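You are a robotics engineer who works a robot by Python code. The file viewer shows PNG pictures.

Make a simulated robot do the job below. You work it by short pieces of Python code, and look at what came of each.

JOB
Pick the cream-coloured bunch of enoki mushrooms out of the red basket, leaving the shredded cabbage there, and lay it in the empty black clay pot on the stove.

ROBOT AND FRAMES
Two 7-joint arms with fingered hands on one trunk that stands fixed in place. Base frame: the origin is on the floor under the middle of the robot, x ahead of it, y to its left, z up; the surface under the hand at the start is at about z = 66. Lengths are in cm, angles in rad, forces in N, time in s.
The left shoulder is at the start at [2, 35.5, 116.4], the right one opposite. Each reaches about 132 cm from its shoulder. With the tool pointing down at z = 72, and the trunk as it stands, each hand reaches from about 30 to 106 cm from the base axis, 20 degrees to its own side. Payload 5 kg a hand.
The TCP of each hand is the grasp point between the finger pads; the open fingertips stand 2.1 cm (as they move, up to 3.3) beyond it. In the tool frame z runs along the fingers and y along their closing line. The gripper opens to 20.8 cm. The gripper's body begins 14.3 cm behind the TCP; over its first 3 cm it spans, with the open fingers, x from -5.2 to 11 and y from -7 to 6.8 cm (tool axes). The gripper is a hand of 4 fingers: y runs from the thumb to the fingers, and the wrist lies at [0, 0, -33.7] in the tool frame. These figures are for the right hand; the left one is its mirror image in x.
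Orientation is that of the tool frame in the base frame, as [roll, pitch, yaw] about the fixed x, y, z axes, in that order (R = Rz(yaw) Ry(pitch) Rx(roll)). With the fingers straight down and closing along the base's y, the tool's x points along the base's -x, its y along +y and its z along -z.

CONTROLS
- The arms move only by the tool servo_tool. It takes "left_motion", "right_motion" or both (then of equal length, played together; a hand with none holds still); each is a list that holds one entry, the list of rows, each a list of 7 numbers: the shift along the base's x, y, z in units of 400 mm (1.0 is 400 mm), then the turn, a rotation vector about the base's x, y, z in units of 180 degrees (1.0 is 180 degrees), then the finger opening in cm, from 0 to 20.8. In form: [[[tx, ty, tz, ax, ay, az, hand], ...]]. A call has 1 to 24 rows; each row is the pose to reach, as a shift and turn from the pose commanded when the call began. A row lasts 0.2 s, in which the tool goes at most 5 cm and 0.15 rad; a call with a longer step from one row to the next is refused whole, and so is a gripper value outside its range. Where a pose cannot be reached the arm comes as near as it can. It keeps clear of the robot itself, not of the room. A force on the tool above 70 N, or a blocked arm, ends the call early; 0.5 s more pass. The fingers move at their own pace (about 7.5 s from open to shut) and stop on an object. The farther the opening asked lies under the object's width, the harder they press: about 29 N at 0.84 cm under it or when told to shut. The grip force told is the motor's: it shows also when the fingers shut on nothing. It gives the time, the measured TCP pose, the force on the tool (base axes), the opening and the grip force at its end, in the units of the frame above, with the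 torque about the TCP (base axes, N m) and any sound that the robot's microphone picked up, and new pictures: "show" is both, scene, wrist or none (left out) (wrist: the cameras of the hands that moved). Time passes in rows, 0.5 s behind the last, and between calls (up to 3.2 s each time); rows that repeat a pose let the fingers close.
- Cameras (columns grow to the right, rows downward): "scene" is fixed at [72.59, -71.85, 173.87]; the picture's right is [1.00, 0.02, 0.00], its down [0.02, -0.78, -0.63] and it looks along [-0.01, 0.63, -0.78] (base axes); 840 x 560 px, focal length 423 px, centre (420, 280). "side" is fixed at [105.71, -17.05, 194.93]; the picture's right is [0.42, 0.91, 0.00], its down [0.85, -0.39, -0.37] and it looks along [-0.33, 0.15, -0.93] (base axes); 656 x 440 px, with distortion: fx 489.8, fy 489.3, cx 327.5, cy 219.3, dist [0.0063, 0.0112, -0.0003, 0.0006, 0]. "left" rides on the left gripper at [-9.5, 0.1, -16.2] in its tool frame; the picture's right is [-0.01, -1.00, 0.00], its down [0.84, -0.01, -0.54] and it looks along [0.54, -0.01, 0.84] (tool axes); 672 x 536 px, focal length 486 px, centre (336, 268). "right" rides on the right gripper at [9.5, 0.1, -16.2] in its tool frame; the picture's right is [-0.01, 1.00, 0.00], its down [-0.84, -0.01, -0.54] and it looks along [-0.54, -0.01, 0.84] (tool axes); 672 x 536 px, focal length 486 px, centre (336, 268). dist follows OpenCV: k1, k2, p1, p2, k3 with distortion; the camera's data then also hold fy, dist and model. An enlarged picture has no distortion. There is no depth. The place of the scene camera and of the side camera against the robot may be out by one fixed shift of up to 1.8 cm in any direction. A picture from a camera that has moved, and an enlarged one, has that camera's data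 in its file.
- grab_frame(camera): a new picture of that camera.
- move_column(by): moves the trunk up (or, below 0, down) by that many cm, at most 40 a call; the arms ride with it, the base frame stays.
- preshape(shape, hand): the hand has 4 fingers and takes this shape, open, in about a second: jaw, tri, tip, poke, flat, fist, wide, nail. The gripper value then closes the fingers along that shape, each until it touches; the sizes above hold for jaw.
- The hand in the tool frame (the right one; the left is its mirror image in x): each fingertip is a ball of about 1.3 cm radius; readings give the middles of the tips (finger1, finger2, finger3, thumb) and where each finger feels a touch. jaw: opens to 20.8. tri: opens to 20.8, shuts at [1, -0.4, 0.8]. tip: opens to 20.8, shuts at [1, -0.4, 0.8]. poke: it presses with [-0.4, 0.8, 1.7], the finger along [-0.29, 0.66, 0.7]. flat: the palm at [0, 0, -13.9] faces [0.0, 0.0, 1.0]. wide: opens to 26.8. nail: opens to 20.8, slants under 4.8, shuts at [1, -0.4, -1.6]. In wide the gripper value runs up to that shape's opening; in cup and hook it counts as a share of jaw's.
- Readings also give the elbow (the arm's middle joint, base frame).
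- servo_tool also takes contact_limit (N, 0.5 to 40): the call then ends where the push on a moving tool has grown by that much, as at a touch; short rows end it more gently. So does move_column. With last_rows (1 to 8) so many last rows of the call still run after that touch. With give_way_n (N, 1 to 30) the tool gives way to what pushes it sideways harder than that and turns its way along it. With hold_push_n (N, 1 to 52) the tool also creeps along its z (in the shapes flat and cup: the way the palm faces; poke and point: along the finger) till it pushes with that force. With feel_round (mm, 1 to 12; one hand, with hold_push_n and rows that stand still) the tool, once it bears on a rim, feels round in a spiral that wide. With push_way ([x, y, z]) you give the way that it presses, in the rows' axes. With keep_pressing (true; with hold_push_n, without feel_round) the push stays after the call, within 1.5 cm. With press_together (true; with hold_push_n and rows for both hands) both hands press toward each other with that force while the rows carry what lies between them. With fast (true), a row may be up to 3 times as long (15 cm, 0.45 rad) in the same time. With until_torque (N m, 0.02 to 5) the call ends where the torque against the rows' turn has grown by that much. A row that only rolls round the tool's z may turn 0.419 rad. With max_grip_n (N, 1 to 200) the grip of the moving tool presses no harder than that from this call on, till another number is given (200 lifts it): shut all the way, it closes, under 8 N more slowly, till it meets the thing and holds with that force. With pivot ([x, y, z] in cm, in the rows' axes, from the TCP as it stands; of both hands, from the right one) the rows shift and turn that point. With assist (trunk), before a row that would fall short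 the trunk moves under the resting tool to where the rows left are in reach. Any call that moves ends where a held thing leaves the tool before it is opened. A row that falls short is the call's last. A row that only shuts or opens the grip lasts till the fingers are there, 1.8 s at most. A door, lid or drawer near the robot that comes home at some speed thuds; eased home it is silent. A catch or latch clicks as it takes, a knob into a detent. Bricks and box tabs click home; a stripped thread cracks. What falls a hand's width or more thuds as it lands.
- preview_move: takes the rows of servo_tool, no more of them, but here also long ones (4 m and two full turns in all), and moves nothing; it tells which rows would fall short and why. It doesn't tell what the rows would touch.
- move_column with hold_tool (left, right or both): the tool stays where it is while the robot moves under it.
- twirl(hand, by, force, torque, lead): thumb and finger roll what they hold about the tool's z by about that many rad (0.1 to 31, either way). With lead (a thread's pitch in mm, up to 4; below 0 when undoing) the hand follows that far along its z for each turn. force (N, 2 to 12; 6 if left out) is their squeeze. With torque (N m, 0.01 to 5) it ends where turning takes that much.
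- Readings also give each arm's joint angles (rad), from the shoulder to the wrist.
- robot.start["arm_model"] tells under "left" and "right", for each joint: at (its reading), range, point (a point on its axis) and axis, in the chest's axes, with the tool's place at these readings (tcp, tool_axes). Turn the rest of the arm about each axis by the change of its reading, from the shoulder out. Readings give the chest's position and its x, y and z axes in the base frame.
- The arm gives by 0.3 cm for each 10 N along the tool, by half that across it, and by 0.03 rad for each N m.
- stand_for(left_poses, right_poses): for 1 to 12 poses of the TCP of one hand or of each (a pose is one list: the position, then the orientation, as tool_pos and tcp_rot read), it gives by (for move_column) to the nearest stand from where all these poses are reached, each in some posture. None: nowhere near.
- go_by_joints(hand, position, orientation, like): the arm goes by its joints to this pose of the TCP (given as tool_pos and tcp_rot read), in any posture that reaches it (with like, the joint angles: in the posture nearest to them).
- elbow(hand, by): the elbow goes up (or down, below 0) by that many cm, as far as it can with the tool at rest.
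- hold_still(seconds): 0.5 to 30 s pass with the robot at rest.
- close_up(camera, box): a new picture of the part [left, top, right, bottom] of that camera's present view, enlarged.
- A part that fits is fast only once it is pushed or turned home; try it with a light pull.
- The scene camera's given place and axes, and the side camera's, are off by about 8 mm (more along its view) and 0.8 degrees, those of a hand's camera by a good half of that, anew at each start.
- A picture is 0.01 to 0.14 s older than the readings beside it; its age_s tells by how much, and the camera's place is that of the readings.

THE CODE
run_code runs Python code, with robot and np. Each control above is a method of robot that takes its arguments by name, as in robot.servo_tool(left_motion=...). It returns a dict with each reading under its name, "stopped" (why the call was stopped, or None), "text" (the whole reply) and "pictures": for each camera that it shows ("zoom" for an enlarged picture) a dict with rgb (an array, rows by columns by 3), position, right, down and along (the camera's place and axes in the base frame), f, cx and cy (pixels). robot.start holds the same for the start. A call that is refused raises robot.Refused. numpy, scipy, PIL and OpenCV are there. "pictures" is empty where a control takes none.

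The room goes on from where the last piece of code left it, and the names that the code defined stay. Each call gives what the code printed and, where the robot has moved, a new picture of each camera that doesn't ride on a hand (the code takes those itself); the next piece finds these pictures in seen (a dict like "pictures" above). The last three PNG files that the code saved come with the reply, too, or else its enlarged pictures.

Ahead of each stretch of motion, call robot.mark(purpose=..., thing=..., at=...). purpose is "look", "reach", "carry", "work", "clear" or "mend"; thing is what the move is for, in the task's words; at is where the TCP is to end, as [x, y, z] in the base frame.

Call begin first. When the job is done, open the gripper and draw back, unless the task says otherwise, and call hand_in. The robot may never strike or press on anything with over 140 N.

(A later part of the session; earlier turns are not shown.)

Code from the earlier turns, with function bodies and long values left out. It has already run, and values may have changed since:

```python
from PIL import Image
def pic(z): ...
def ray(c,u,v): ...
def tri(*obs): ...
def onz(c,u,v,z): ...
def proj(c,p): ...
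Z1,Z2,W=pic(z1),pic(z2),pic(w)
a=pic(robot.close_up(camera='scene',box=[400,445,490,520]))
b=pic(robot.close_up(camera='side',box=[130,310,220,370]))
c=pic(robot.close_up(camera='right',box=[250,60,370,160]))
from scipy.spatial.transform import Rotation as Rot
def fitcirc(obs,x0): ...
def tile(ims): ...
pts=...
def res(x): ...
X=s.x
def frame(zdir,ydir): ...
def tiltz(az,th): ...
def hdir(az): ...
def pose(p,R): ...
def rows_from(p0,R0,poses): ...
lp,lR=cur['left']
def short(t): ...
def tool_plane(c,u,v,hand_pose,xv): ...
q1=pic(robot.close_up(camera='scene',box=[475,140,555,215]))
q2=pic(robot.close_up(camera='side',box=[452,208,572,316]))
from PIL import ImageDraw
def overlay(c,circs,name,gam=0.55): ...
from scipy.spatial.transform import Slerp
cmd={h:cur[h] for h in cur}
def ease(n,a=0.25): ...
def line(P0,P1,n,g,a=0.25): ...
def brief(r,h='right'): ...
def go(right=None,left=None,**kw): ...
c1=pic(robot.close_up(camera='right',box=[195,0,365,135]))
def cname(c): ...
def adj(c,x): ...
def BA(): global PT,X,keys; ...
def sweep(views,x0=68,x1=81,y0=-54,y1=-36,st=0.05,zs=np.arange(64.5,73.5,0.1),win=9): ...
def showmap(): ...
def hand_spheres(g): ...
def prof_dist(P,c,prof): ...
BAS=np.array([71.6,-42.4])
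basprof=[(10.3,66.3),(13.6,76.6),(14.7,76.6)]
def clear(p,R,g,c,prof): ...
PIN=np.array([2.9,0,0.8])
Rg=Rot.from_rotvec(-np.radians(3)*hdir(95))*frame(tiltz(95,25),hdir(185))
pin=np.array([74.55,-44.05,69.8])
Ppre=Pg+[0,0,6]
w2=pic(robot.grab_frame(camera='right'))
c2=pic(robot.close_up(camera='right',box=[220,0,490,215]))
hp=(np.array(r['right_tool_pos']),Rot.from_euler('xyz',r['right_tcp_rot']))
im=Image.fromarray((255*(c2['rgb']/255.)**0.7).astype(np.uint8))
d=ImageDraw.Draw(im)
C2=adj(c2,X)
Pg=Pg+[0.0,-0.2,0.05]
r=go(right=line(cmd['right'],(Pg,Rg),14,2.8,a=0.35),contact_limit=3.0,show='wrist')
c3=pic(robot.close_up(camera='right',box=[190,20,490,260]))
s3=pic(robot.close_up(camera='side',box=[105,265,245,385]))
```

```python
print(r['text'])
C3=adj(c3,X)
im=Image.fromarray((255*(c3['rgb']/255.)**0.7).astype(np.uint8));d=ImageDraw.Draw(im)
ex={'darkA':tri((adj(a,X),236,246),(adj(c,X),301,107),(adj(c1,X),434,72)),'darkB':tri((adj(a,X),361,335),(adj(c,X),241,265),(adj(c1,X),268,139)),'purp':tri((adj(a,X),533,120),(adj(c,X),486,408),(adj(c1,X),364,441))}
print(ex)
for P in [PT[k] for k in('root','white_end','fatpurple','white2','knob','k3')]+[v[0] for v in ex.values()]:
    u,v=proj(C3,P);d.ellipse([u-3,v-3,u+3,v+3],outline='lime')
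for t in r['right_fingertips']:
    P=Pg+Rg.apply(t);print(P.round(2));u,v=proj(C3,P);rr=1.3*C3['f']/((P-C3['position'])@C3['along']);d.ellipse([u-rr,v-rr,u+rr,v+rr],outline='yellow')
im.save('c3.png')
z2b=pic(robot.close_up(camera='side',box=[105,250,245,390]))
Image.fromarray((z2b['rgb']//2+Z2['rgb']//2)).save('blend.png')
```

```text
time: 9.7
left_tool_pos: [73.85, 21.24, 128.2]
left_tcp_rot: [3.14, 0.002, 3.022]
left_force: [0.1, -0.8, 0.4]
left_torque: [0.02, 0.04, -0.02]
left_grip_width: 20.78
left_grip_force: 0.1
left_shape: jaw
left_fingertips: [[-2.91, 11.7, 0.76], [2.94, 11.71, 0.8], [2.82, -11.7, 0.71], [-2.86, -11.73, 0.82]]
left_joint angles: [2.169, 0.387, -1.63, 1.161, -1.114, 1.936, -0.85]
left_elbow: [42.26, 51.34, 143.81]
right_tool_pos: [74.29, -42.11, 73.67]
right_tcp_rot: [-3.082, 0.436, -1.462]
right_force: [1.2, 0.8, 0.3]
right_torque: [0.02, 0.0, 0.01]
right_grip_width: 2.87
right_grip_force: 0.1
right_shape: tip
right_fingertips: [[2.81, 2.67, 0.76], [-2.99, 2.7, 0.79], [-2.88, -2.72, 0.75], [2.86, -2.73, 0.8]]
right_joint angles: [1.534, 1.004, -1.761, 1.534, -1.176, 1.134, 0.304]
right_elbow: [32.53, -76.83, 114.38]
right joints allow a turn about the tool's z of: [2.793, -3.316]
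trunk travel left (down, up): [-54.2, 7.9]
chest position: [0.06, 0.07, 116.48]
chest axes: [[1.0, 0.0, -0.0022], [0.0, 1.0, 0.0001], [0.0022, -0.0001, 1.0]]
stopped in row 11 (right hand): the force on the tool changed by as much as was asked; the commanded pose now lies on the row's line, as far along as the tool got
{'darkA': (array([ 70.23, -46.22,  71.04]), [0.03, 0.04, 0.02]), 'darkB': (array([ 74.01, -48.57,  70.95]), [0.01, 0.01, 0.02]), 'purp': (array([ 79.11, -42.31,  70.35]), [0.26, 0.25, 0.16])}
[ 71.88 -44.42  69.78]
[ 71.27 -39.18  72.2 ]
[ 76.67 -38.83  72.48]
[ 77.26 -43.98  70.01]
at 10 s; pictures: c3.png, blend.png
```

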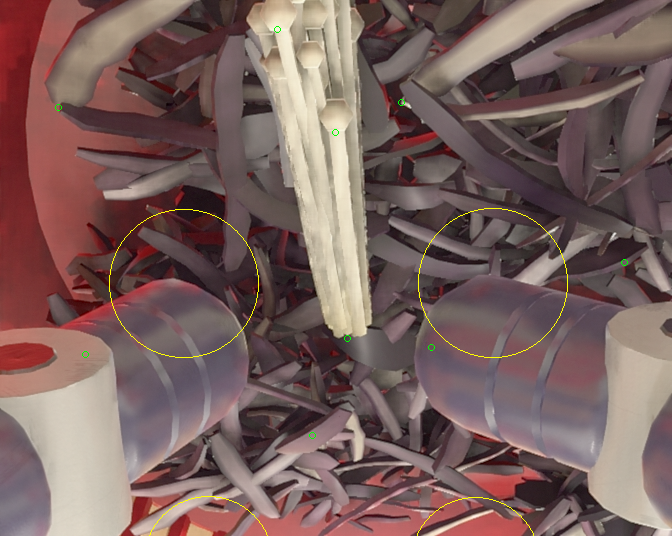

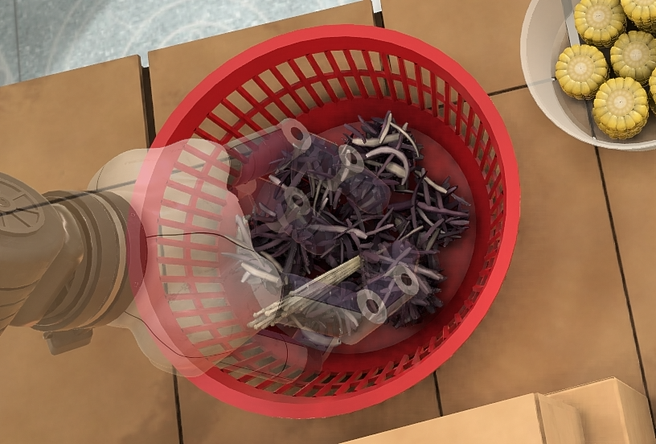

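```python
pts['knob'].append((c3,334,115));pts['k3'].append((c3,279,13));pts['root']+= [(c3,350,330),(c2,322,257)]
pts['white2'].append((c3,60,93));pts['fatpurple']+=[(c3,318,430),(c2,287,350)];pts['white_end'].append((c2,405,266))
BA()
for nm,ob,uv in(('darkA',[(a,236,246),(c,301,107),(c1,434,72)],(632,232)),('darkB',[(a,361,335),(c,241,265),(c1,268,139)],(408,80))):
    P=tri(*[(adj(c_,X),u,v) for c_,u,v in ob])[0];print(nm,P,proj(adj(c3,X),P),uv,proj(adj(c2,X),P))
hp=(np.array(r['right_tool_pos']),Rot.from_euler('xyz',r['right_tcp_rot']))
for t in r['right_fingertips']:
    P=hp[0]+hp[1].apply(t);print(P.round(2),proj(adj(c3,X),P),proj(adj(s3,X),P))
```

```text
23.702472065780256 [[-0.6    0.501  0.558  0.003 -0.009  0.009]
 [-0.055  0.215  0.792 -0.006 -0.003  0.   ]
 [-0.169 -0.077 -0.202  0.007 -0.003  0.001]
 [ 0.104 -0.018 -0.17   0.002  0.003 -0.001]]
ctr [ 67.77 -16.18  68.63] [0.0, 0.04, 0.01, 0.04]
B [ 68.13 -11.5   71.11] [0.01, 0.07, 0.03, 0.04]
C [ 72.01 -14.16  71.13] [0.02, 0.04, 0.05, 0.1]
D [ 71.62 -18.83  71.08] [0.03, 0.03, 0.04, 0.02]
E [ 66.93 -20.75  68.68] [0.02, 0.01, 0.06, 0.02, 0.03]
knob [ 74.87 -47.83  70.44] [0.01, 0.02, 0.01, 0.02, 0.02]
tip [ 75.31 -52.05  68.61] [0.01, 0.0, 0.02, 0.01]
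root [ 74.26 -42.27  69.28] [0.06, 0.17, 0.07, 0.13, 0.09, 0.13]
cart1 [ 93.4  -29.31 102.3 ] [0.03, 0.03]
cart2 [ 92.94 -26.19  86.05] [0.09, 0.09]
spot1 [79.9  31.65 90.02] [0.02, 0.02]
spot2 [84.2  32.18 89.99] [0.08, 0.08]
stovec [74.29 17.98 88.48] [0.54, 0.84, 0.55]
tablec [53.32 10.78 79.34] [0.07, 0.07]
boxc [58.53  1.06 63.88] [0.02, 0.02]
cap [99.77  6.71 98.92] [0.12, 0.12]
k2 [ 76.   -51.23  70.13] [0.02, 0.02, 0.01, 0.02]
k3 [ 75.68 -49.79  71.27] [0.01, 0.02, 0.02, 0.02, 0.02]
F [ 63.35 -17.75  68.78] [0.05, 0.08, 0.04]
A [ 63.93 -13.46  71.19] [0.05, 0.05, 0.05]
white_end [ 72.56 -41.56  68.56] [0.08, 0.04, 0.0, 0.02, 0.1]
fatpurple [ 74.78 -41.36  71.01] [0.07, 0.05, 0.01, 0.02, 0.12, 0.1]
white2 [ 79.45 -46.16  68.17] [0.07, 0.06, 0.05, 0.06, 0.03]
darkA [ 70.2  -46.16  70.79] [621.  249.4] (632, 232) [604.7 134.9]
darkB [ 74.   -48.53  70.68] [399.6  87.6] (408, 80) [386.6 -47.9]
[ 71.92 -44.54  71.65] [494.  352.2] [314.  222.7]
[ 71.32 -39.3   74.07] [475.4 634.7] [375.7 175.3]
[ 76.72 -38.97  74.35] [195.1 634.8] [406.3 247.8]
[ 77.3  -44.12  71.89] [166.9 353.1] [344.5 294.4]
at 10 s; pictures: none, as the robot has not moved
```

```python
pc=np.array([74.25,-41.92,73.67]);cmd['right']=(pc,Rg)
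offs=[(-0.08,-0.18,0),(-0.22,-0.5,0),(-0.38,-0.86,0),(-0.52,-1.17,0),(-0.58,-1.3,0),(-0.55,-1.22,-0.08),(-0.47,-1.0,-0.35),(-0.37,-0.75,-0.68),(-0.27,-0.5,-1.0),(-0.18,-0.28,-1.3),(-0.1,-0.1,-1.55),(-0.05,0.02,-1.75),(-0.02,0.08,-1.9),(0,0.1,-2.0)]
r=go(right=[(pc+o,Rg,2.8) for o in offs],contact_limit=4.0,show='wrist');brief(r)
def wristlook(name='c3.png',box=[190,20,490,260]):
    cc=pic(robot.close_up(camera='right',box=box));C=adj(cc,X)
    im=Image.fromarray((255*(cc['rgb']/255.)**0.7).astype(np.uint8));d=ImageDraw.Draw(im)
    for P in [PT[k] for k in('root','white_end','fatpurple','white2','knob','k3','k2','tip')]:
        u,v=proj(C,P);d.ellipse([u-3,v-3,u+3,v+3],outline='lime')
    im.save(name);return cc
c4=wristlook()
s4=pic(robot.close_up(camera='side',box=[135,290,225,370]));Image.fromarray(s4['rgb']).save('s3.png')
def tips(r):
    hp=(np.array(r['right_tool_pos']),Rot.from_euler('xyz',r['right_tcp_rot']));return (hp[0]+hp[1].apply(r['right_fingertips'])).round(2)
print(tips(r))
```

```text
stopped stopped in row 12 (right hand): the force on the tool changed by as much as was asked; the commanded pose now lies on the row's line, as far along as the tool got t 12.6
  tool_pos [74.04, -42.32, 72.34]
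  tcp_rot [-3.082, 0.435, -1.461]
  force [0.2, 0.0, 2.3]
  torque [-0.1, 0.03, 0.0]
  grip_width 2.85
  grip_force 0.2
  fingertips [[2.93, 2.52, 0.79], [-2.99, 2.7, 0.79], [-2.88, -2.72, 0.75], [2.86, -2.73, 0.8]]
  joint angles [1.515, 1.004, -1.758, 1.531, -1.183, 1.124, 0.295]
  elbow [32.24, -76.54, 114.0]
  right_shape: tip
  right_touch: [[3.71, 2.43, 2.26], -, -, -]
  right joints allow a turn about the tool's z of: [2.793, -3.316]
  trunk travel left (down, up): [-54.2, 7.9]
  chest position: [0.03, 0.09, 116.48]
  stopped in row 12 (right hand): the force on the tool changed by as much as was asked; the commanded pose now lies on the row's line, as far along as the tool got
[[ 71.83 -44.84  70.25]
 [ 71.07 -39.52  72.74]
 [ 76.47 -39.18  73.02]
 [ 77.05 -44.33  70.56]]
at 13 s; pictures: scene, side, c3.png, s3.png
```

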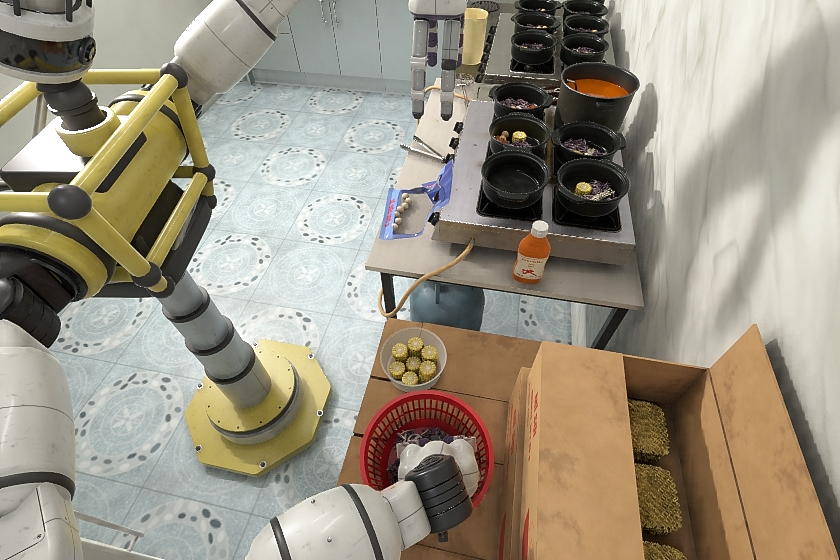

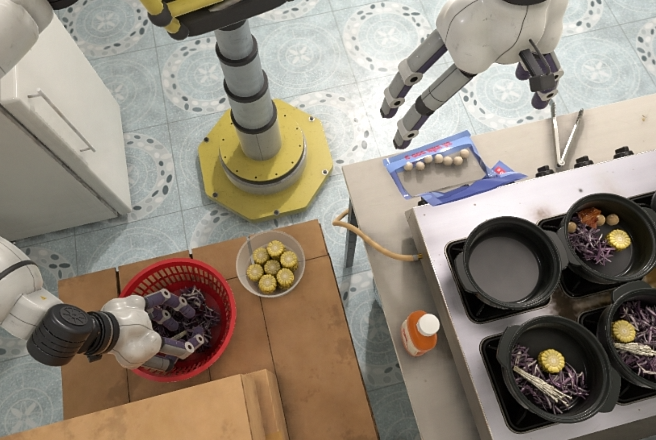

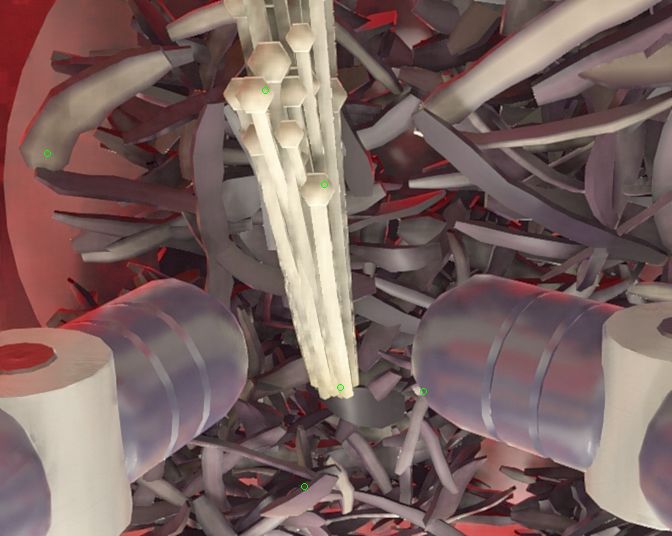

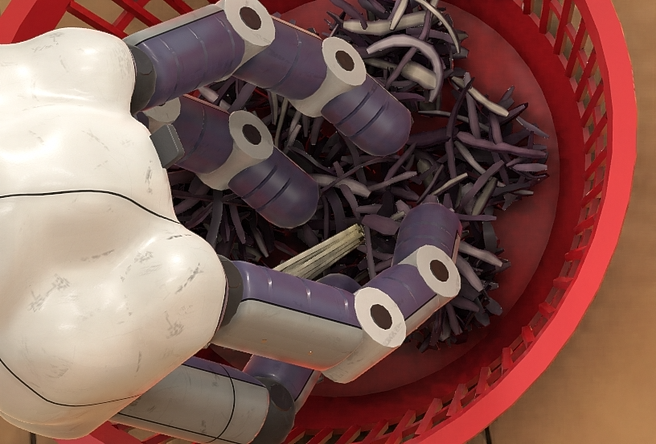

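```python
C4=adj(c4,X)
print('darkA',onz(C4,660+5,258-5,70.8),'darkB',onz(C4,418+5,110-5,70.7))
print(onz(C4,317,190,PT['knob'][2]),PT['knob'])
xs,ys,Zm,col,best=sweep([a,b,c,c1,c3],x0=73,x1=77.5,y0=-51,y1=-41.5,st=0.025,zs=np.arange(67.5,72,0.05),win=11)
print('      '+' '.join('%5.1f'%x for x in xs[16:150:8]))
for i in range(20,len(ys),20):
    print('%6.1f'%ys[i],' '.join(('%5.1f'%np.median(Zm[max(i-2,0):i+3,j-2:j+3]) if col[i,j].mean()>110 else '    .') for j in range(16,150,8)))
```

```text
darkA [ 69.89 -47.45  70.8 ] darkB [ 73.69 -49.41  70.7 ]
[ 74.97 -47.73  70.44] [ 74.87074623 -47.83380419  70.44445244]
       73.4  73.6  73.8  74.0  74.2  74.4  74.6  74.8  75.0  75.2  75.4  75.6  75.8  76.0  76.2  76.4  76.6
 -42.0     .     .     .     .     .     .     .     .     .     .     .     .     .     .     .  70.6  70.6
 -42.5     .     .     .  69.4  69.4  69.4  69.2  69.0     .     .     .     .     .     .     .     .     .
 -43.0     .     .     .  69.2  69.5  69.5  69.6  69.4     .     .     .     .     .     .     .     .     .
 -43.5     .     .     .  69.2  69.6  69.7  69.7  69.8  69.2     .     .     .     .     .     .     .     .
 -44.0     .     .     .     .  69.8  69.8  69.7  69.8  69.5     .     .     .     .     .     .     .     .
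 -44.5     .     .     .     .  69.9  70.0  69.8  69.8  69.8  69.2     .     .     .     .     .     .     .
 -45.0     .     .     .     .  69.5  70.1  69.9  69.9  70.0  69.5     .     .     .     .     .     .     .
 -45.5     .     .     .     .     .  70.2  70.2  70.2     .  69.9     .  68.4     .     .     .     .     .
 -46.0     .     .     .  68.3     .  69.8  70.3  70.3  71.4  70.2  69.6  69.0     .     .     .     .     .
 -46.5     .     .     .     .     .  69.9  70.4  70.4  70.2  70.3  70.4     .     .     .     .     .     .
 -47.0     .     .     .  68.0     .     .  70.5  70.4  70.4  70.4  70.5     .  69.1  68.4     .     .     .
 -47.5     .     .     .     .     .     .     .  70.5  70.5  70.4  71.0  70.5     .     .     .     .     .
 -48.0     .     .  70.5     .     .     .  70.1  70.5  70.5  70.6  70.6  70.6  69.9     .     .     .     .
 -48.5  70.4  70.4     .     .     .     .     .  70.0  71.0  70.8  70.8  70.8  70.5  69.7     .     .     .
 -49.0     .     .     .     .     .     .     .  70.0  70.5  71.0  71.0  71.0  71.6  70.2     .     .     .
 -49.5     .     .     .     .     .     .     .  70.6  70.6  70.6  70.7  71.2     .     .     .     .     .
 -50.0     .     .     .     .     .     .     .  71.9  68.7  71.5  71.5  71.5  71.4     .     .     .     .
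 -50.5     .     .     .     .     .     .     .     .  70.1     .     .     .  70.0     .     .     .     .
at 13 s; pictures: none, as the robot has not moved
```

```python
pc=np.array([74.05,-42.27,72.34]);cmd['right']=(pc,Rg)
f1=np.array([2.9,2.6,0.8]);F1=pc+Rg.apply(f1)
Rg2=Rot.from_rotvec(np.radians(0.3)*hdir(95))*frame(tiltz(95,24),hdir(185))
Pg2=F1+[0.32,-0.8,0.02]-Rg2.apply(f1)
print(Pg2,Pg2+Rg2.apply(PIN),clear(Pg2,Rg2,2.6,BAS,basprof))
path=line(cmd['right'],(Pg2,Rg2),5,2.5)
path=[(p+[0,0,dz],R,g) for (p,R,g),dz in zip(path,(0.1,0.15,0.15,0.1,0))]
path+=[(Pg2,Rg2,2.5)]+[(Pg2,Rg2,0.0)]*4
r=go(right=path,max_grip_n=7,show='wrist');brief(r)
c5=wristlook()
s5=pic(robot.close_up(camera='side',box=[135,290,225,370]));Image.fromarray(s5['rgb']).save('s3.png')
print(tips(r))
```

```text
[ 74.48224214 -43.02635684  72.17269355] [ 74.67481814 -45.34227803  70.2623471 ] (np.float64(0.45), array([ 2.9, -6.7, -7.4]))
stopped None t 15.9
  tool_pos [74.45, -42.92, 72.16]
  tcp_rot [3.139, 0.424, -1.487]
  force [0.0, -0.2, 1.6]
  torque [-0.06, -0.03, -0.03]
  grip_width 1.02
  grip_force 3.0
  fingertips [[2.89, 1.88, 0.78], [-2.89, 1.13, 0.66], [-2.92, -1.26, 0.69], [2.92, -1.94, 0.79]]
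  joint angles [1.517, 0.97, -1.761, 1.468, -1.162, 1.187, 0.29]
  elbow [33.91, -75.59, 113.94]
  right_mean force: [0.48, 0.13, 1.93]
  right_shape: tip
  right_touch: [[2.87, 0.78, 0.98], -, -, [3.26, -1.28, 1.39]]
  right joints allow a turn about the tool's z of: [2.793, -3.316]
  trunk travel left (down, up): [-54.2, 7.9]
  chest position: [0.03, 0.08, 116.48]
[[ 72.77 -45.38  70.26]
 [ 73.08 -40.12  72.75]
 [ 75.46 -39.88  72.73]
 [ 76.58 -45.08  70.23]]
at 16 s; pictures: scene, side, c3.png, s3.png
```

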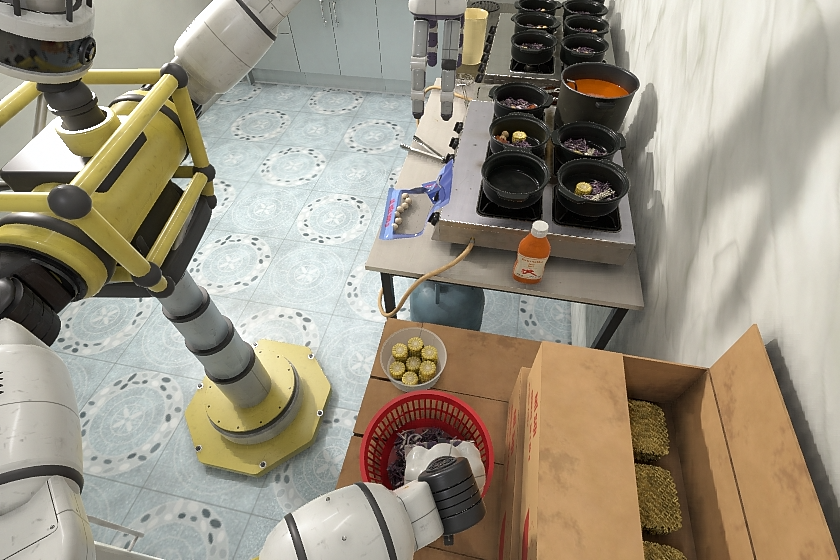

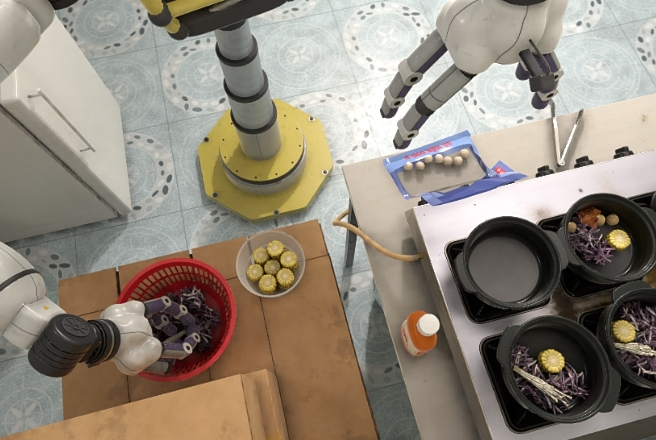

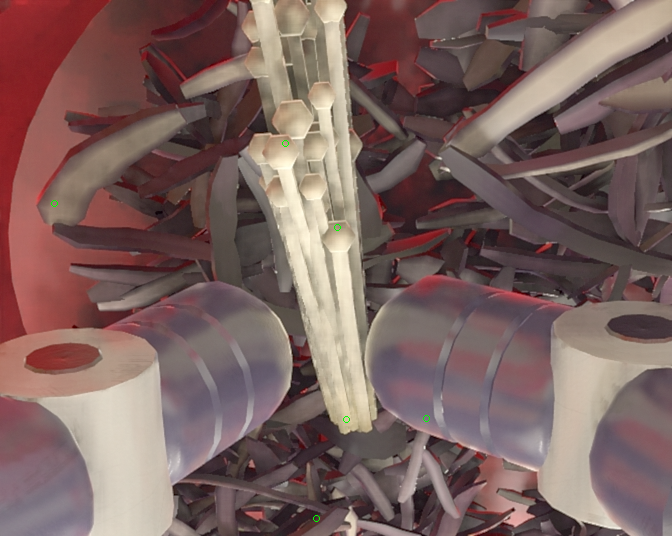

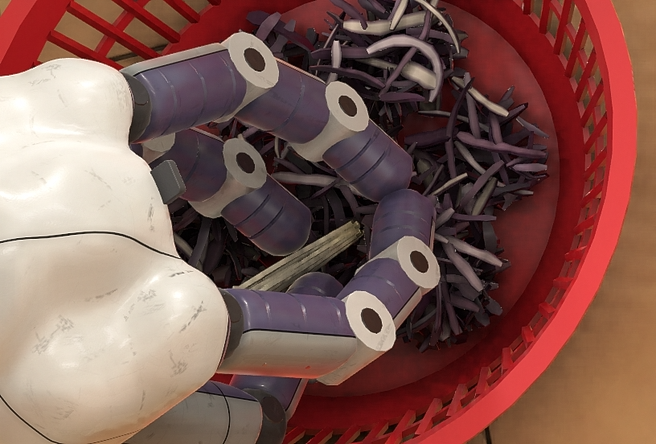

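```python
robot.mark(purpose='carry',thing='bunch of enoki mushrooms',at=[97.7,29.4,98.7])
pc,Rc=cmd['right']
dz=[0.15,0.5,1.1,1.9,2.8,4.0,5.5,7.2,8.9,10.3,11.4,12.0]
path=[(pc+[0,-0.2*min(1,z/0.5)+max(0,z-3)**2*0.03,z],Rc,0.0) for z in dz]
r=go(right=path,show='wrist');brief(r)
c6=pic(robot.close_up(camera='right',box=[170,0,510,270]));Image.fromarray(c6['rgb']).save('c3.png')
s6=pic(robot.close_up(camera='side',box=[105,250,265,390]));Image.fromarray(s6['rgb']).save('s3.png')
print(tips(r))
```

```text
stopped None t 18.7
  tool_pos [74.54, -40.7, 84.38]
  tcp_rot [3.131, 0.422, -1.485]
  force [-0.4, -0.5, -0.3]
  torque [-0.02, -0.01, -0.02]
  grip_width 1.0
  grip_force 3.4
  fingertips [[2.88, 1.9, 0.73], [-2.89, 1.13, 0.66], [-2.92, -1.26, 0.69], [2.92, -1.94, 0.79]]
  joint angles [1.655, 0.967, -1.717, 1.511, -1.127, 1.328, 0.387]
  elbow [33.88, -75.51, 118.11]
  right_shape: tip
  right_touch: [[2.87, 0.83, 0.97], -, -, [3.08, -0.8, 0.93]]
  right joints allow a turn about the tool's z of: [2.793, -3.316]
  trunk travel left (down, up): [-54.2, 7.9]
  chest position: [0.03, 0.08, 116.48]
[[ 72.84 -43.19  82.55]
 [ 73.16 -37.91  84.97]
 [ 75.54 -37.65  84.93]
 [ 76.66 -42.86  82.44]]
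at 19 s; pictures: scene, side, c3.png, s3.png
```

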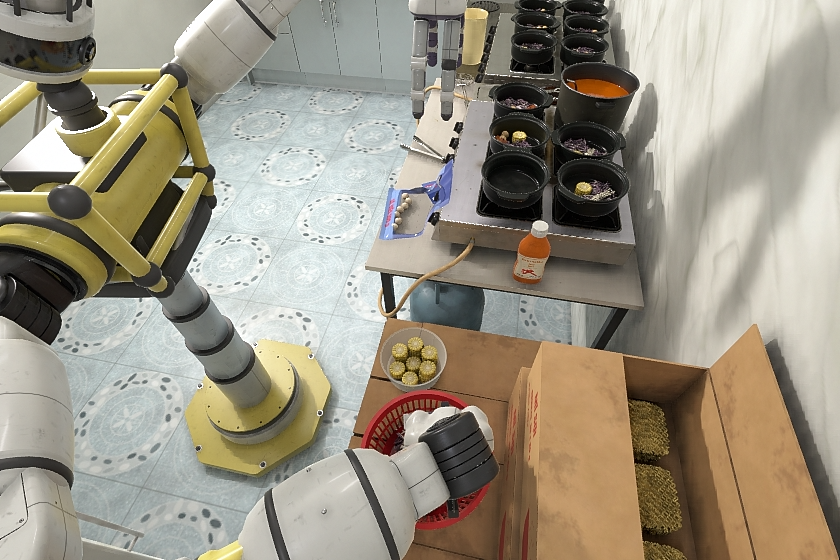

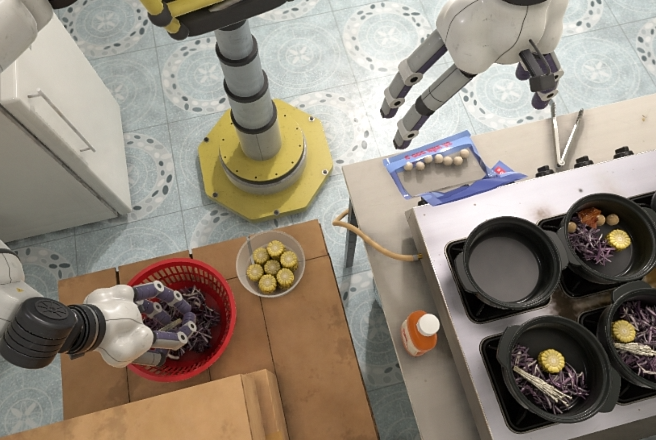

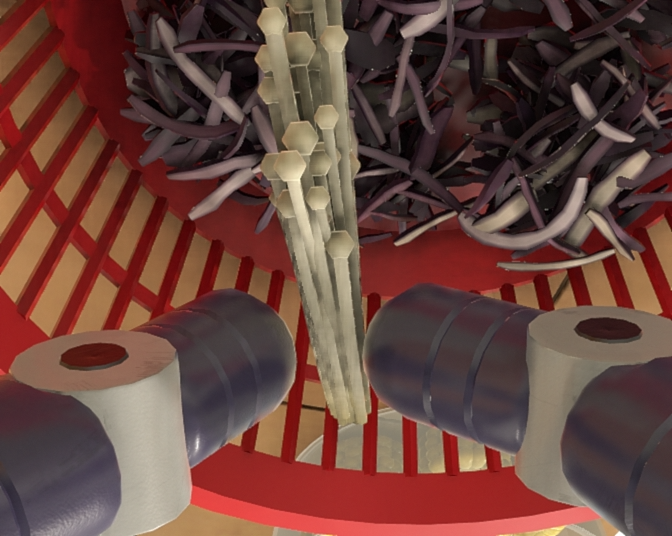

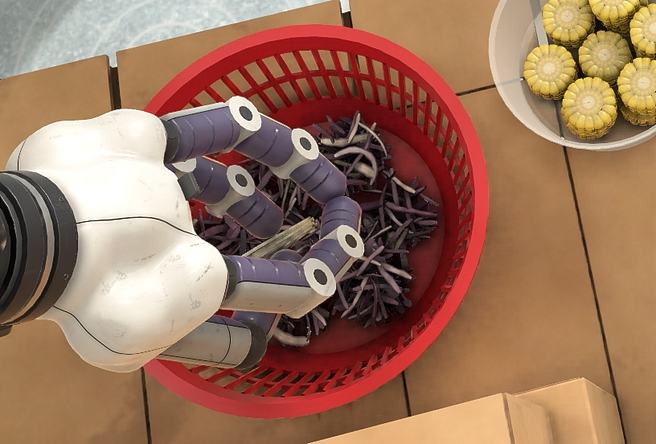

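```python
potpts=[(q1,[(168,225),(683,250),(430,77),(460,402),(240,122),(620,145),(220,327),(640,338)]),(q2,[(127,200),(530,240),(310,33),(345,415),(180,85),(465,95),(475,360),(190,345)])]
print('pot',fitcirc([(adj(c_,X),p) for c_,p in potpts],[92,28,100,10]))
POT=np.array([95.8,27.5])
def bez(P,n,a=0.25):
    t=np.linspace(0,1,400)[:,None];P=np.array(P,float)
    B=(1-t)**3*P[0]+3*(1-t)**2*t*P[1]+3*(1-t)*t**2*P[2]+t**3*P[3]
    s=np.r_[0,np.cumsum(np.linalg.norm(np.diff(B,axis=0),axis=1))];e=ease(n,a)
    return np.column_stack([np.interp(e*s[-1],s,B[:,i]) for i in range(3)]),e
def carry(th,az=45):
    Rp=frame(tiltz(az,th),hdir(az+90))
    Pab=np.array([*POT,105.0])+hdir(az)*1.2-Rp.apply(PIN)
    pc,Rc=cmd['right']
    B,e=bez([pc,[74.5,-30,103],[85,12,111],Pab],24)
    sl=Slerp([0,1],Rot.concatenate([Rc,Rp]))
    pr=[(p,sl(min(1,s)),0.0) for p,s in zip(B,e)]
    pl=line(cmd['left'],(lp+[-2,23,0],lR),19,20.8,a=0.4);pl+=[pl[-1]]*5
    return pr,pl
for th in(38,39,40,41):
    pr,pl=carry(th)
    t=robot.preview_move(right_motion=[rows_from(*cmd['right'],pr)],left_motion=[rows_from(*cmd['left'],pl)])['text']
    print(th,t.split('\n')[0])
    pr2=pr[1::2]+[(pr[-1][0]-[0,0,d],pr[-1][1],0) for d in(3,6,9,10.5)];pl2=pl[1::2]+[pl[-1]]*4
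    print('  ',robot.preview_move(right_motion=[rows_from(*cmd['right'],pr2)],left_motion=[rows_from(*cmd['left'],pl2)])['text'].split('\n')[0])
print(np.array([p for p,_,_ in pr]).round(1))
```

```text
pot (array([ 95.79,  27.42, 100.1 ,   9.65]), np.float64(0.44))
38 right hand would fall short: row 23, 24 (row 23: the arm would meet the robot's body; short by 1.1 cm and 0.017 rad; no clear posture reaches the last pose from here; it does with the tool turned by [0.367, -0.367, 0.0] rad about the base axes; with assist the robot looks for a place from which the rows are in reach)
   right hand would fall short: row 12, 13, 14 (row 12: the arm would meet the robot's body; short by 1.4 cm and 0.017 rad; the last pose is in reach with the trunk moved by 5.0 cm; with assist the robot looks for a place from which the rows are in reach)
39 right hand would fall short: row 23, 24 (row 23: the arm would meet the robot's body; short by 0.4 cm and 0.0 rad; no clear posture reaches the last pose from here; it does with the tool turned by [0.367, -0.367, 0.0] rad about the base axes; with assist the robot looks for a place from which the rows are in reach)
   right hand would fall short: row 12, 13 (row 12: the arm would meet the robot's body; short by 0.7 cm and 0.0 rad; the last pose is in reach with the trunk moved by 5.0 cm; with assist the robot looks for a place from which the rows are in reach)
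40 every row is in reach
   every row is in reach
41 every row is in reach
   every row is in reach
[[ 74.5 -40.6  84.5]
 [ 74.5 -40.   85.5]
 [ 74.6 -38.9  87. ]
 [ 74.7 -37.2  89. ]
 [ 75.1 -34.7  91.3]
 [ 75.6 -31.5  93.8]
 [ 76.3 -27.7  96.3]
 [ 77.2 -23.8  98.4]
 [ 78.2 -19.8 100.2]
 [ 79.2 -15.7 101.8]
 [ 80.4 -11.5 103.2]
 [ 81.6  -7.3 104.4]
 [ 82.9  -3.1 105.5]
 [ 84.3   1.1 106.4]
 [ 85.9   5.3 107.1]
 [ 87.5   9.5 107.7]
 [ 89.2  13.7 108.1]
 [ 91.1  17.8 108.3]
 [ 92.9  21.5 108.3]
 [ 94.6  24.5 108.2]
 [ 95.9  26.7 107.9]
 [ 97.   28.3 107.7]
 [ 97.6  29.2 107.6]
 [ 97.8  29.5 107.5]]
at 19 s; pictures: scene, side
```

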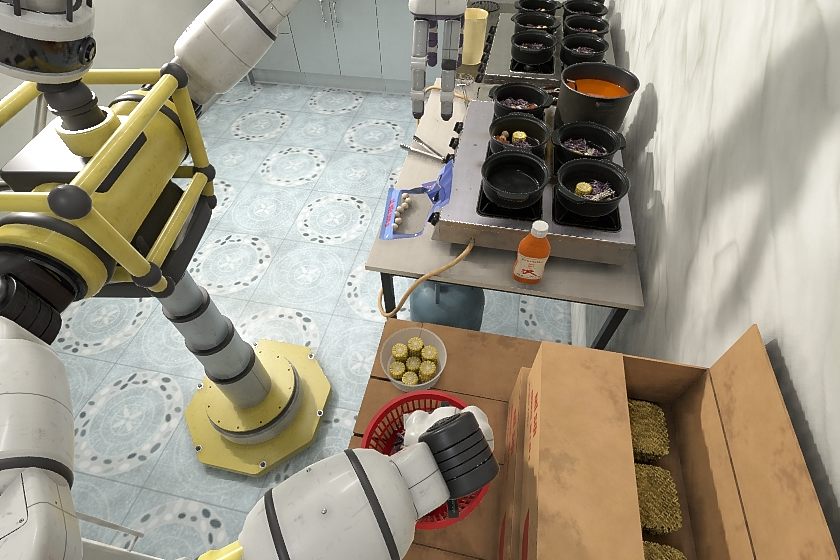

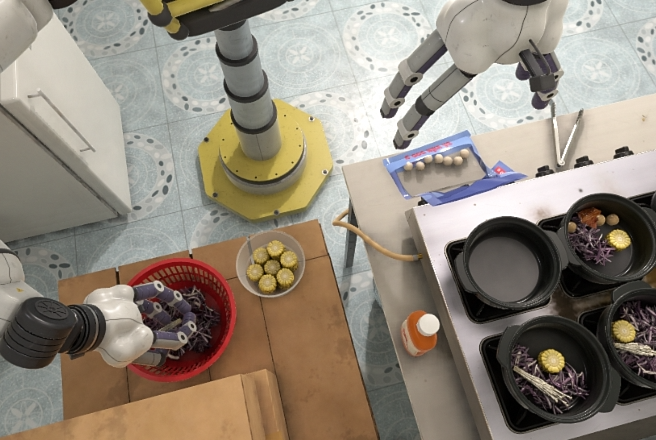

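```python
pr,pl=carry(40.5)
pr=[(p+[0,0,1.0*min(1,i/16)],R,g) for i,(p,R,g) in enumerate(pr)]
t=robot.preview_move(right_motion=[rows_from(*cmd['right'],pr)],left_motion=[rows_from(*cmd['left'],pl)])['text']
print(t.split('\n')[0])
if t.startswith('every'):
    r=go(right=pr,left=pl,show='wrist');brief(r)
    w7=pic(robot.grab_frame(camera='right'));Image.fromarray(w7['rgb']).save('w.png')
    q3=pic(robot.close_up(camera='scene',box=[450,110,580,220]));Image.fromarray(q3['rgb']).save('q1.png')
    q4=pic(robot.close_up(camera='side',box=[430,195,590,325]));Image.fromarray(q4['rgb']).save('q2.png')
    print(tips(r),cmd['right'][0])
```

```text
every row is in reach
stopped None t 24.0
  tool_pos [97.87, 29.59, 108.38]
  tcp_rot [3.14, 0.709, -2.356]
  force [0.6, -1.6, 0.5]
  torque [-0.03, 0.0, -0.01]
  grip_width 0.98
  grip_force 3.6
  fingertips [[2.91, 1.83, 0.84], [-2.89, 1.13, 0.66], [-2.86, -1.13, 0.75], [2.92, -1.94, 0.79]]
  joint angles [1.834, -0.267, -1.714, 0.581, -1.3, 0.96, 1.642]
  elbow [48.82, -18.56, 128.47]
  right_shape: tip
  right_touch: [[2.9, 0.81, 0.97], -, -, [2.97, -0.8, 0.92]]
  left joints allow a turn about the tool's z of: [1.92, -4.363]
  right joints allow a turn about the tool's z of: [0.0, -4.538]
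  trunk travel left (down, up): [-54.2, 7.9]
  chest position: [0.05, 0.08, 116.44]
[[ 95.4   29.71 105.85]
 [ 98.92  32.24 109.76]
 [100.55  30.67 109.67]
 [ 98.04  27.02 105.88]] [ 97.84044066  29.54044066 108.49172411]
at 24 s; pictures: scene, side, w.png, q1.png, q2.png
```

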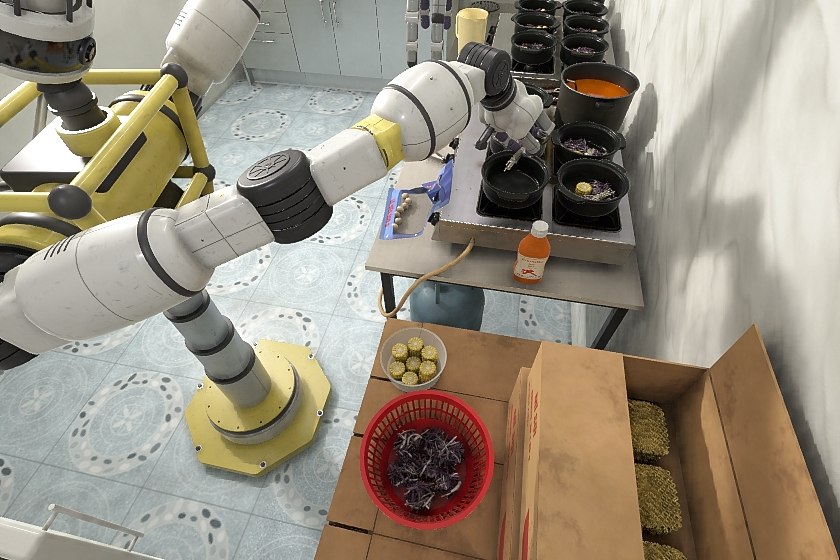

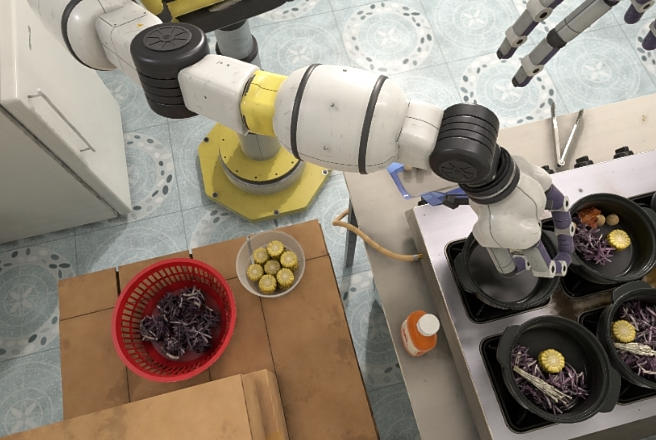

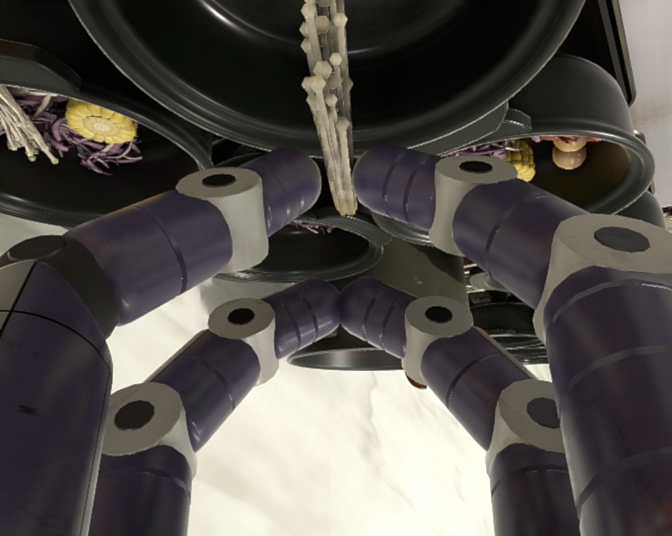

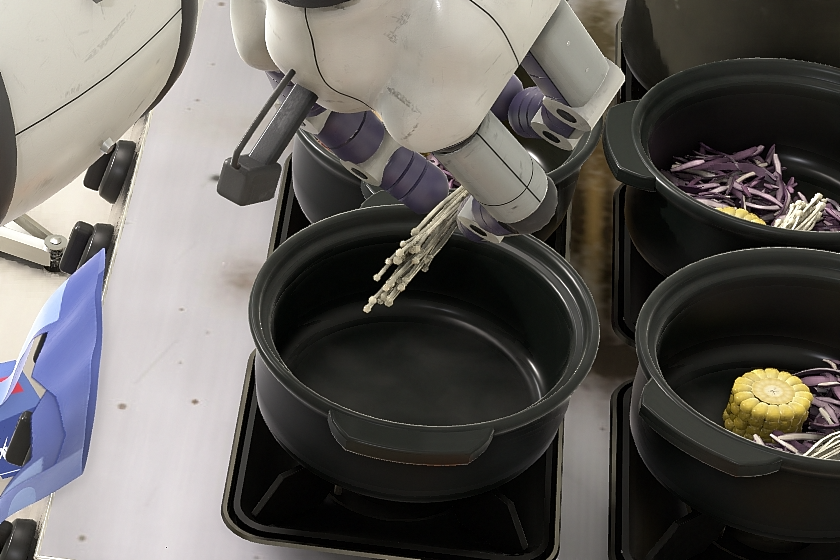

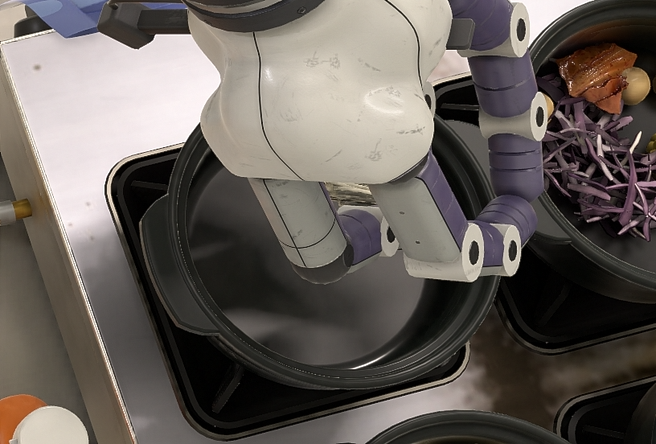

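```python
hp=(np.array(r['right_tool_pos']),Rot.from_euler('xyz',r['right_tcp_rot']))
def ov(c,circs,name,gam=0.55):
    im=Image.fromarray((255*(c['rgb']/255.)**gam).astype(np.uint8));d=ImageDraw.Draw(im);cc=adj(c,X)
    for (x,y,z,rr),col_ in circs:
        for t in np.linspace(0,2*np.pi,90):
            P=np.array([x+rr*np.cos(t),y+rr*np.sin(t),z])
            if (P-cc['position'])@cc['along']>1:
                u,v=proj(cc,P);d.ellipse([u-1,v-1,u+1,v+1],fill=col_)
    for P in tips(r):
        u,v=proj(cc,P);rr=1.3*cc['f']/((P-cc['position'])@cc['along']);d.ellipse([u-rr,v-rr,u+rr,v+rr],outline='lime')
    im.save(name)
cs=[((95.8,27.45,100.1,9.65),'red'),((95.8,27.45,99.3,8.1),'yellow'),((95.8,27.45,93.3,7.2),'cyan')]
ov(w7,cs,'w.png');ov(q3,cs,'q1.png');ov(q4,cs,'q2.png')
print('enoki low tip',tri((adj(q3,X),367,309),(adj(w7,X),330,-25)))
```

```text
enoki low tip (array([ 92.08,  23.8 , 103.11]), [0.28, 0.28])
at 24 s; pictures: w.png, q1.png, q2.png
```

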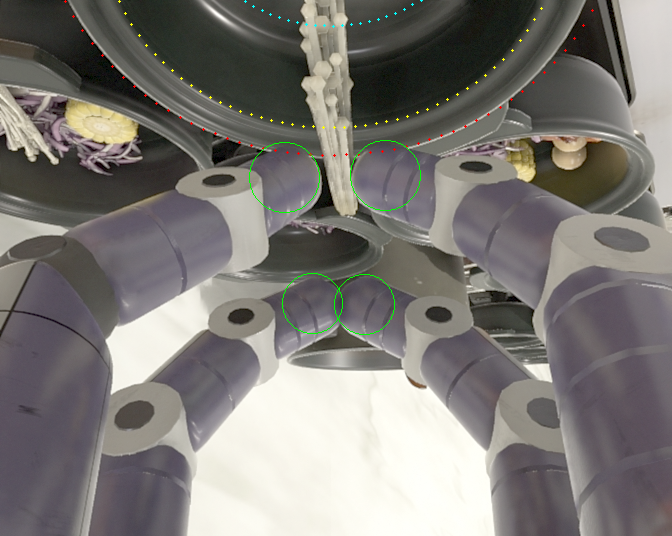

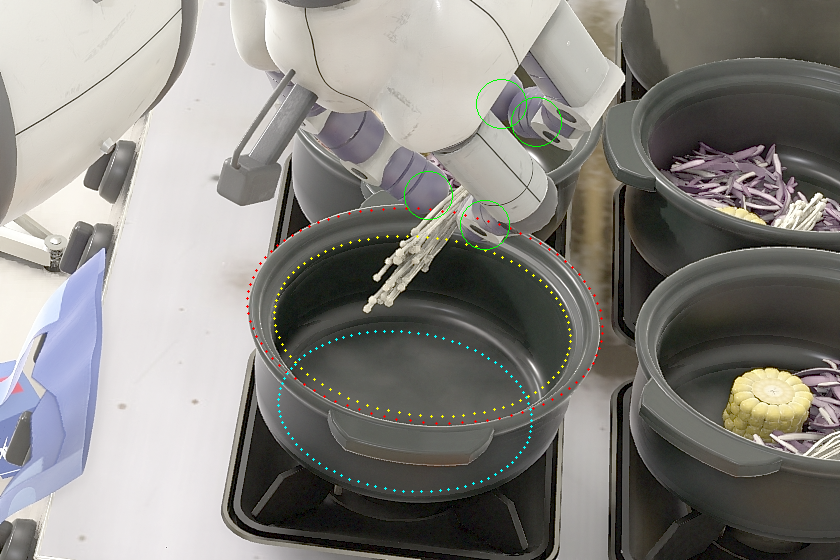

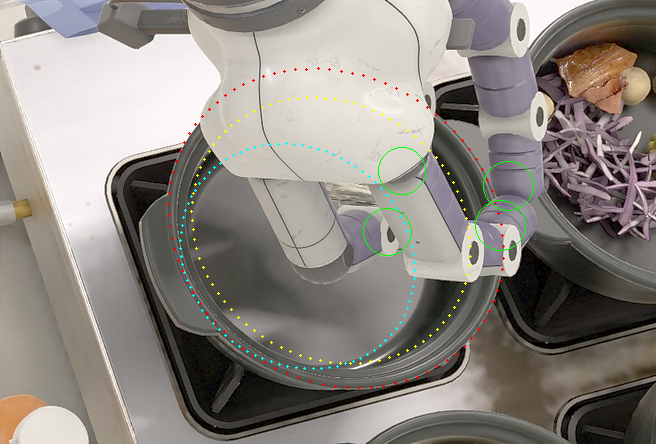

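```python
POT=np.array([96.0,27.25]);potprof=[(7.2,93.6),(8.0,94.6),(8.1,99.3),(8.9,99.6),(9.1,100.3),(9.6,100.3),(11.5,99.8)]
pc,Rp=cmd['right']
for hz in(97,96.6,96.2,95.8):
    Pd=np.array([*POT,hz])+hdir(45)*1.2-Rp.apply(PIN);print(hz,clear(Pd,Rp,1.2,POT,potprof),clear(Pd,Rp,2.6,POT,potprof))
Pd=np.array([*POT,96.6])+hdir(45)*1.2-Rp.apply(PIN)
robot.mark(purpose='carry',thing='bunch of enoki mushrooms',at=[float(v) for v in Pd.round(1)])
r=go(right=line(cmd['right'],(Pd,Rp),22,0.0,a=0.2),contact_limit=3.5,show='wrist');brief(r)
w8=pic(robot.grab_frame(camera='right'));Image.fromarray((255*(w8['rgb']/255.)**0.6).astype(np.uint8)).save('w.png')
q5=pic(robot.close_up(camera='scene',box=[460,125,570,220]));Image.fromarray((255*(q5['rgb']/255.)**0.6).astype(np.uint8)).save('q1.png')
q6=pic(robot.close_up(camera='side',box=[440,200,580,320]));Image.fromarray((255*(q6['rgb']/255.)**0.6).astype(np.uint8)).save('q2.png')
print(tips(r))
```

```text
97 (np.float64(1.32), array([-2.9,  1.9,  0.8])) (np.float64(1.07), array([ 2.9,  5.8, -5.1]))
96.6 (np.float64(1.07), array([ 2.9,  6. , -6.6])) (np.float64(0.78), array([ 2.9,  5.8, -5.1]))
96.2 (np.float64(0.78), array([ 2.9, -6.3, -7.4])) (np.float64(0.51), array([ 2.9,  5.8, -5.1]))
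95.8 (np.float64(0.47), array([ 2.9, -6.3, -7.4])) (np.float64(0.24), array([ 2.9,  6.1, -5.8]))
stopped None t 29.0
  tool_pos [98.0, 29.32, 99.03]
  tcp_rot [3.141, 0.711, -2.353]
  force [-0.5, 0.6, 0.7]
  torque [-0.02, -0.02, 0.01]
  grip_width 0.93
  grip_force 2.9
  fingertips [[2.94, 1.86, 0.92], [-2.89, 1.13, 0.66], [-2.86, -1.13, 0.75], [2.92, -1.94, 0.79]]
  joint angles [1.751, -0.225, -1.773, 0.688, -1.361, 0.85, 1.709]
  elbow [50.32, -20.61, 124.67]
  right_shape: tip
  right_touch: [[3.03, 0.77, 0.95], -, -, [3.05, -0.77, 0.92]]
  right joints allow a turn about the tool's z of: [1.222, -4.712]
  trunk travel left (down, up): [-54.2, 7.9]
  chest position: [0.04, 0.09, 116.44]
[[ 95.53  29.48  96.42]
 [ 99.04  31.98 100.42]
 [100.67  30.41 100.33]
 [ 98.18  26.75  96.52]]
at 29 s; pictures: scene, side, w.png, q1.png, q2.png
```

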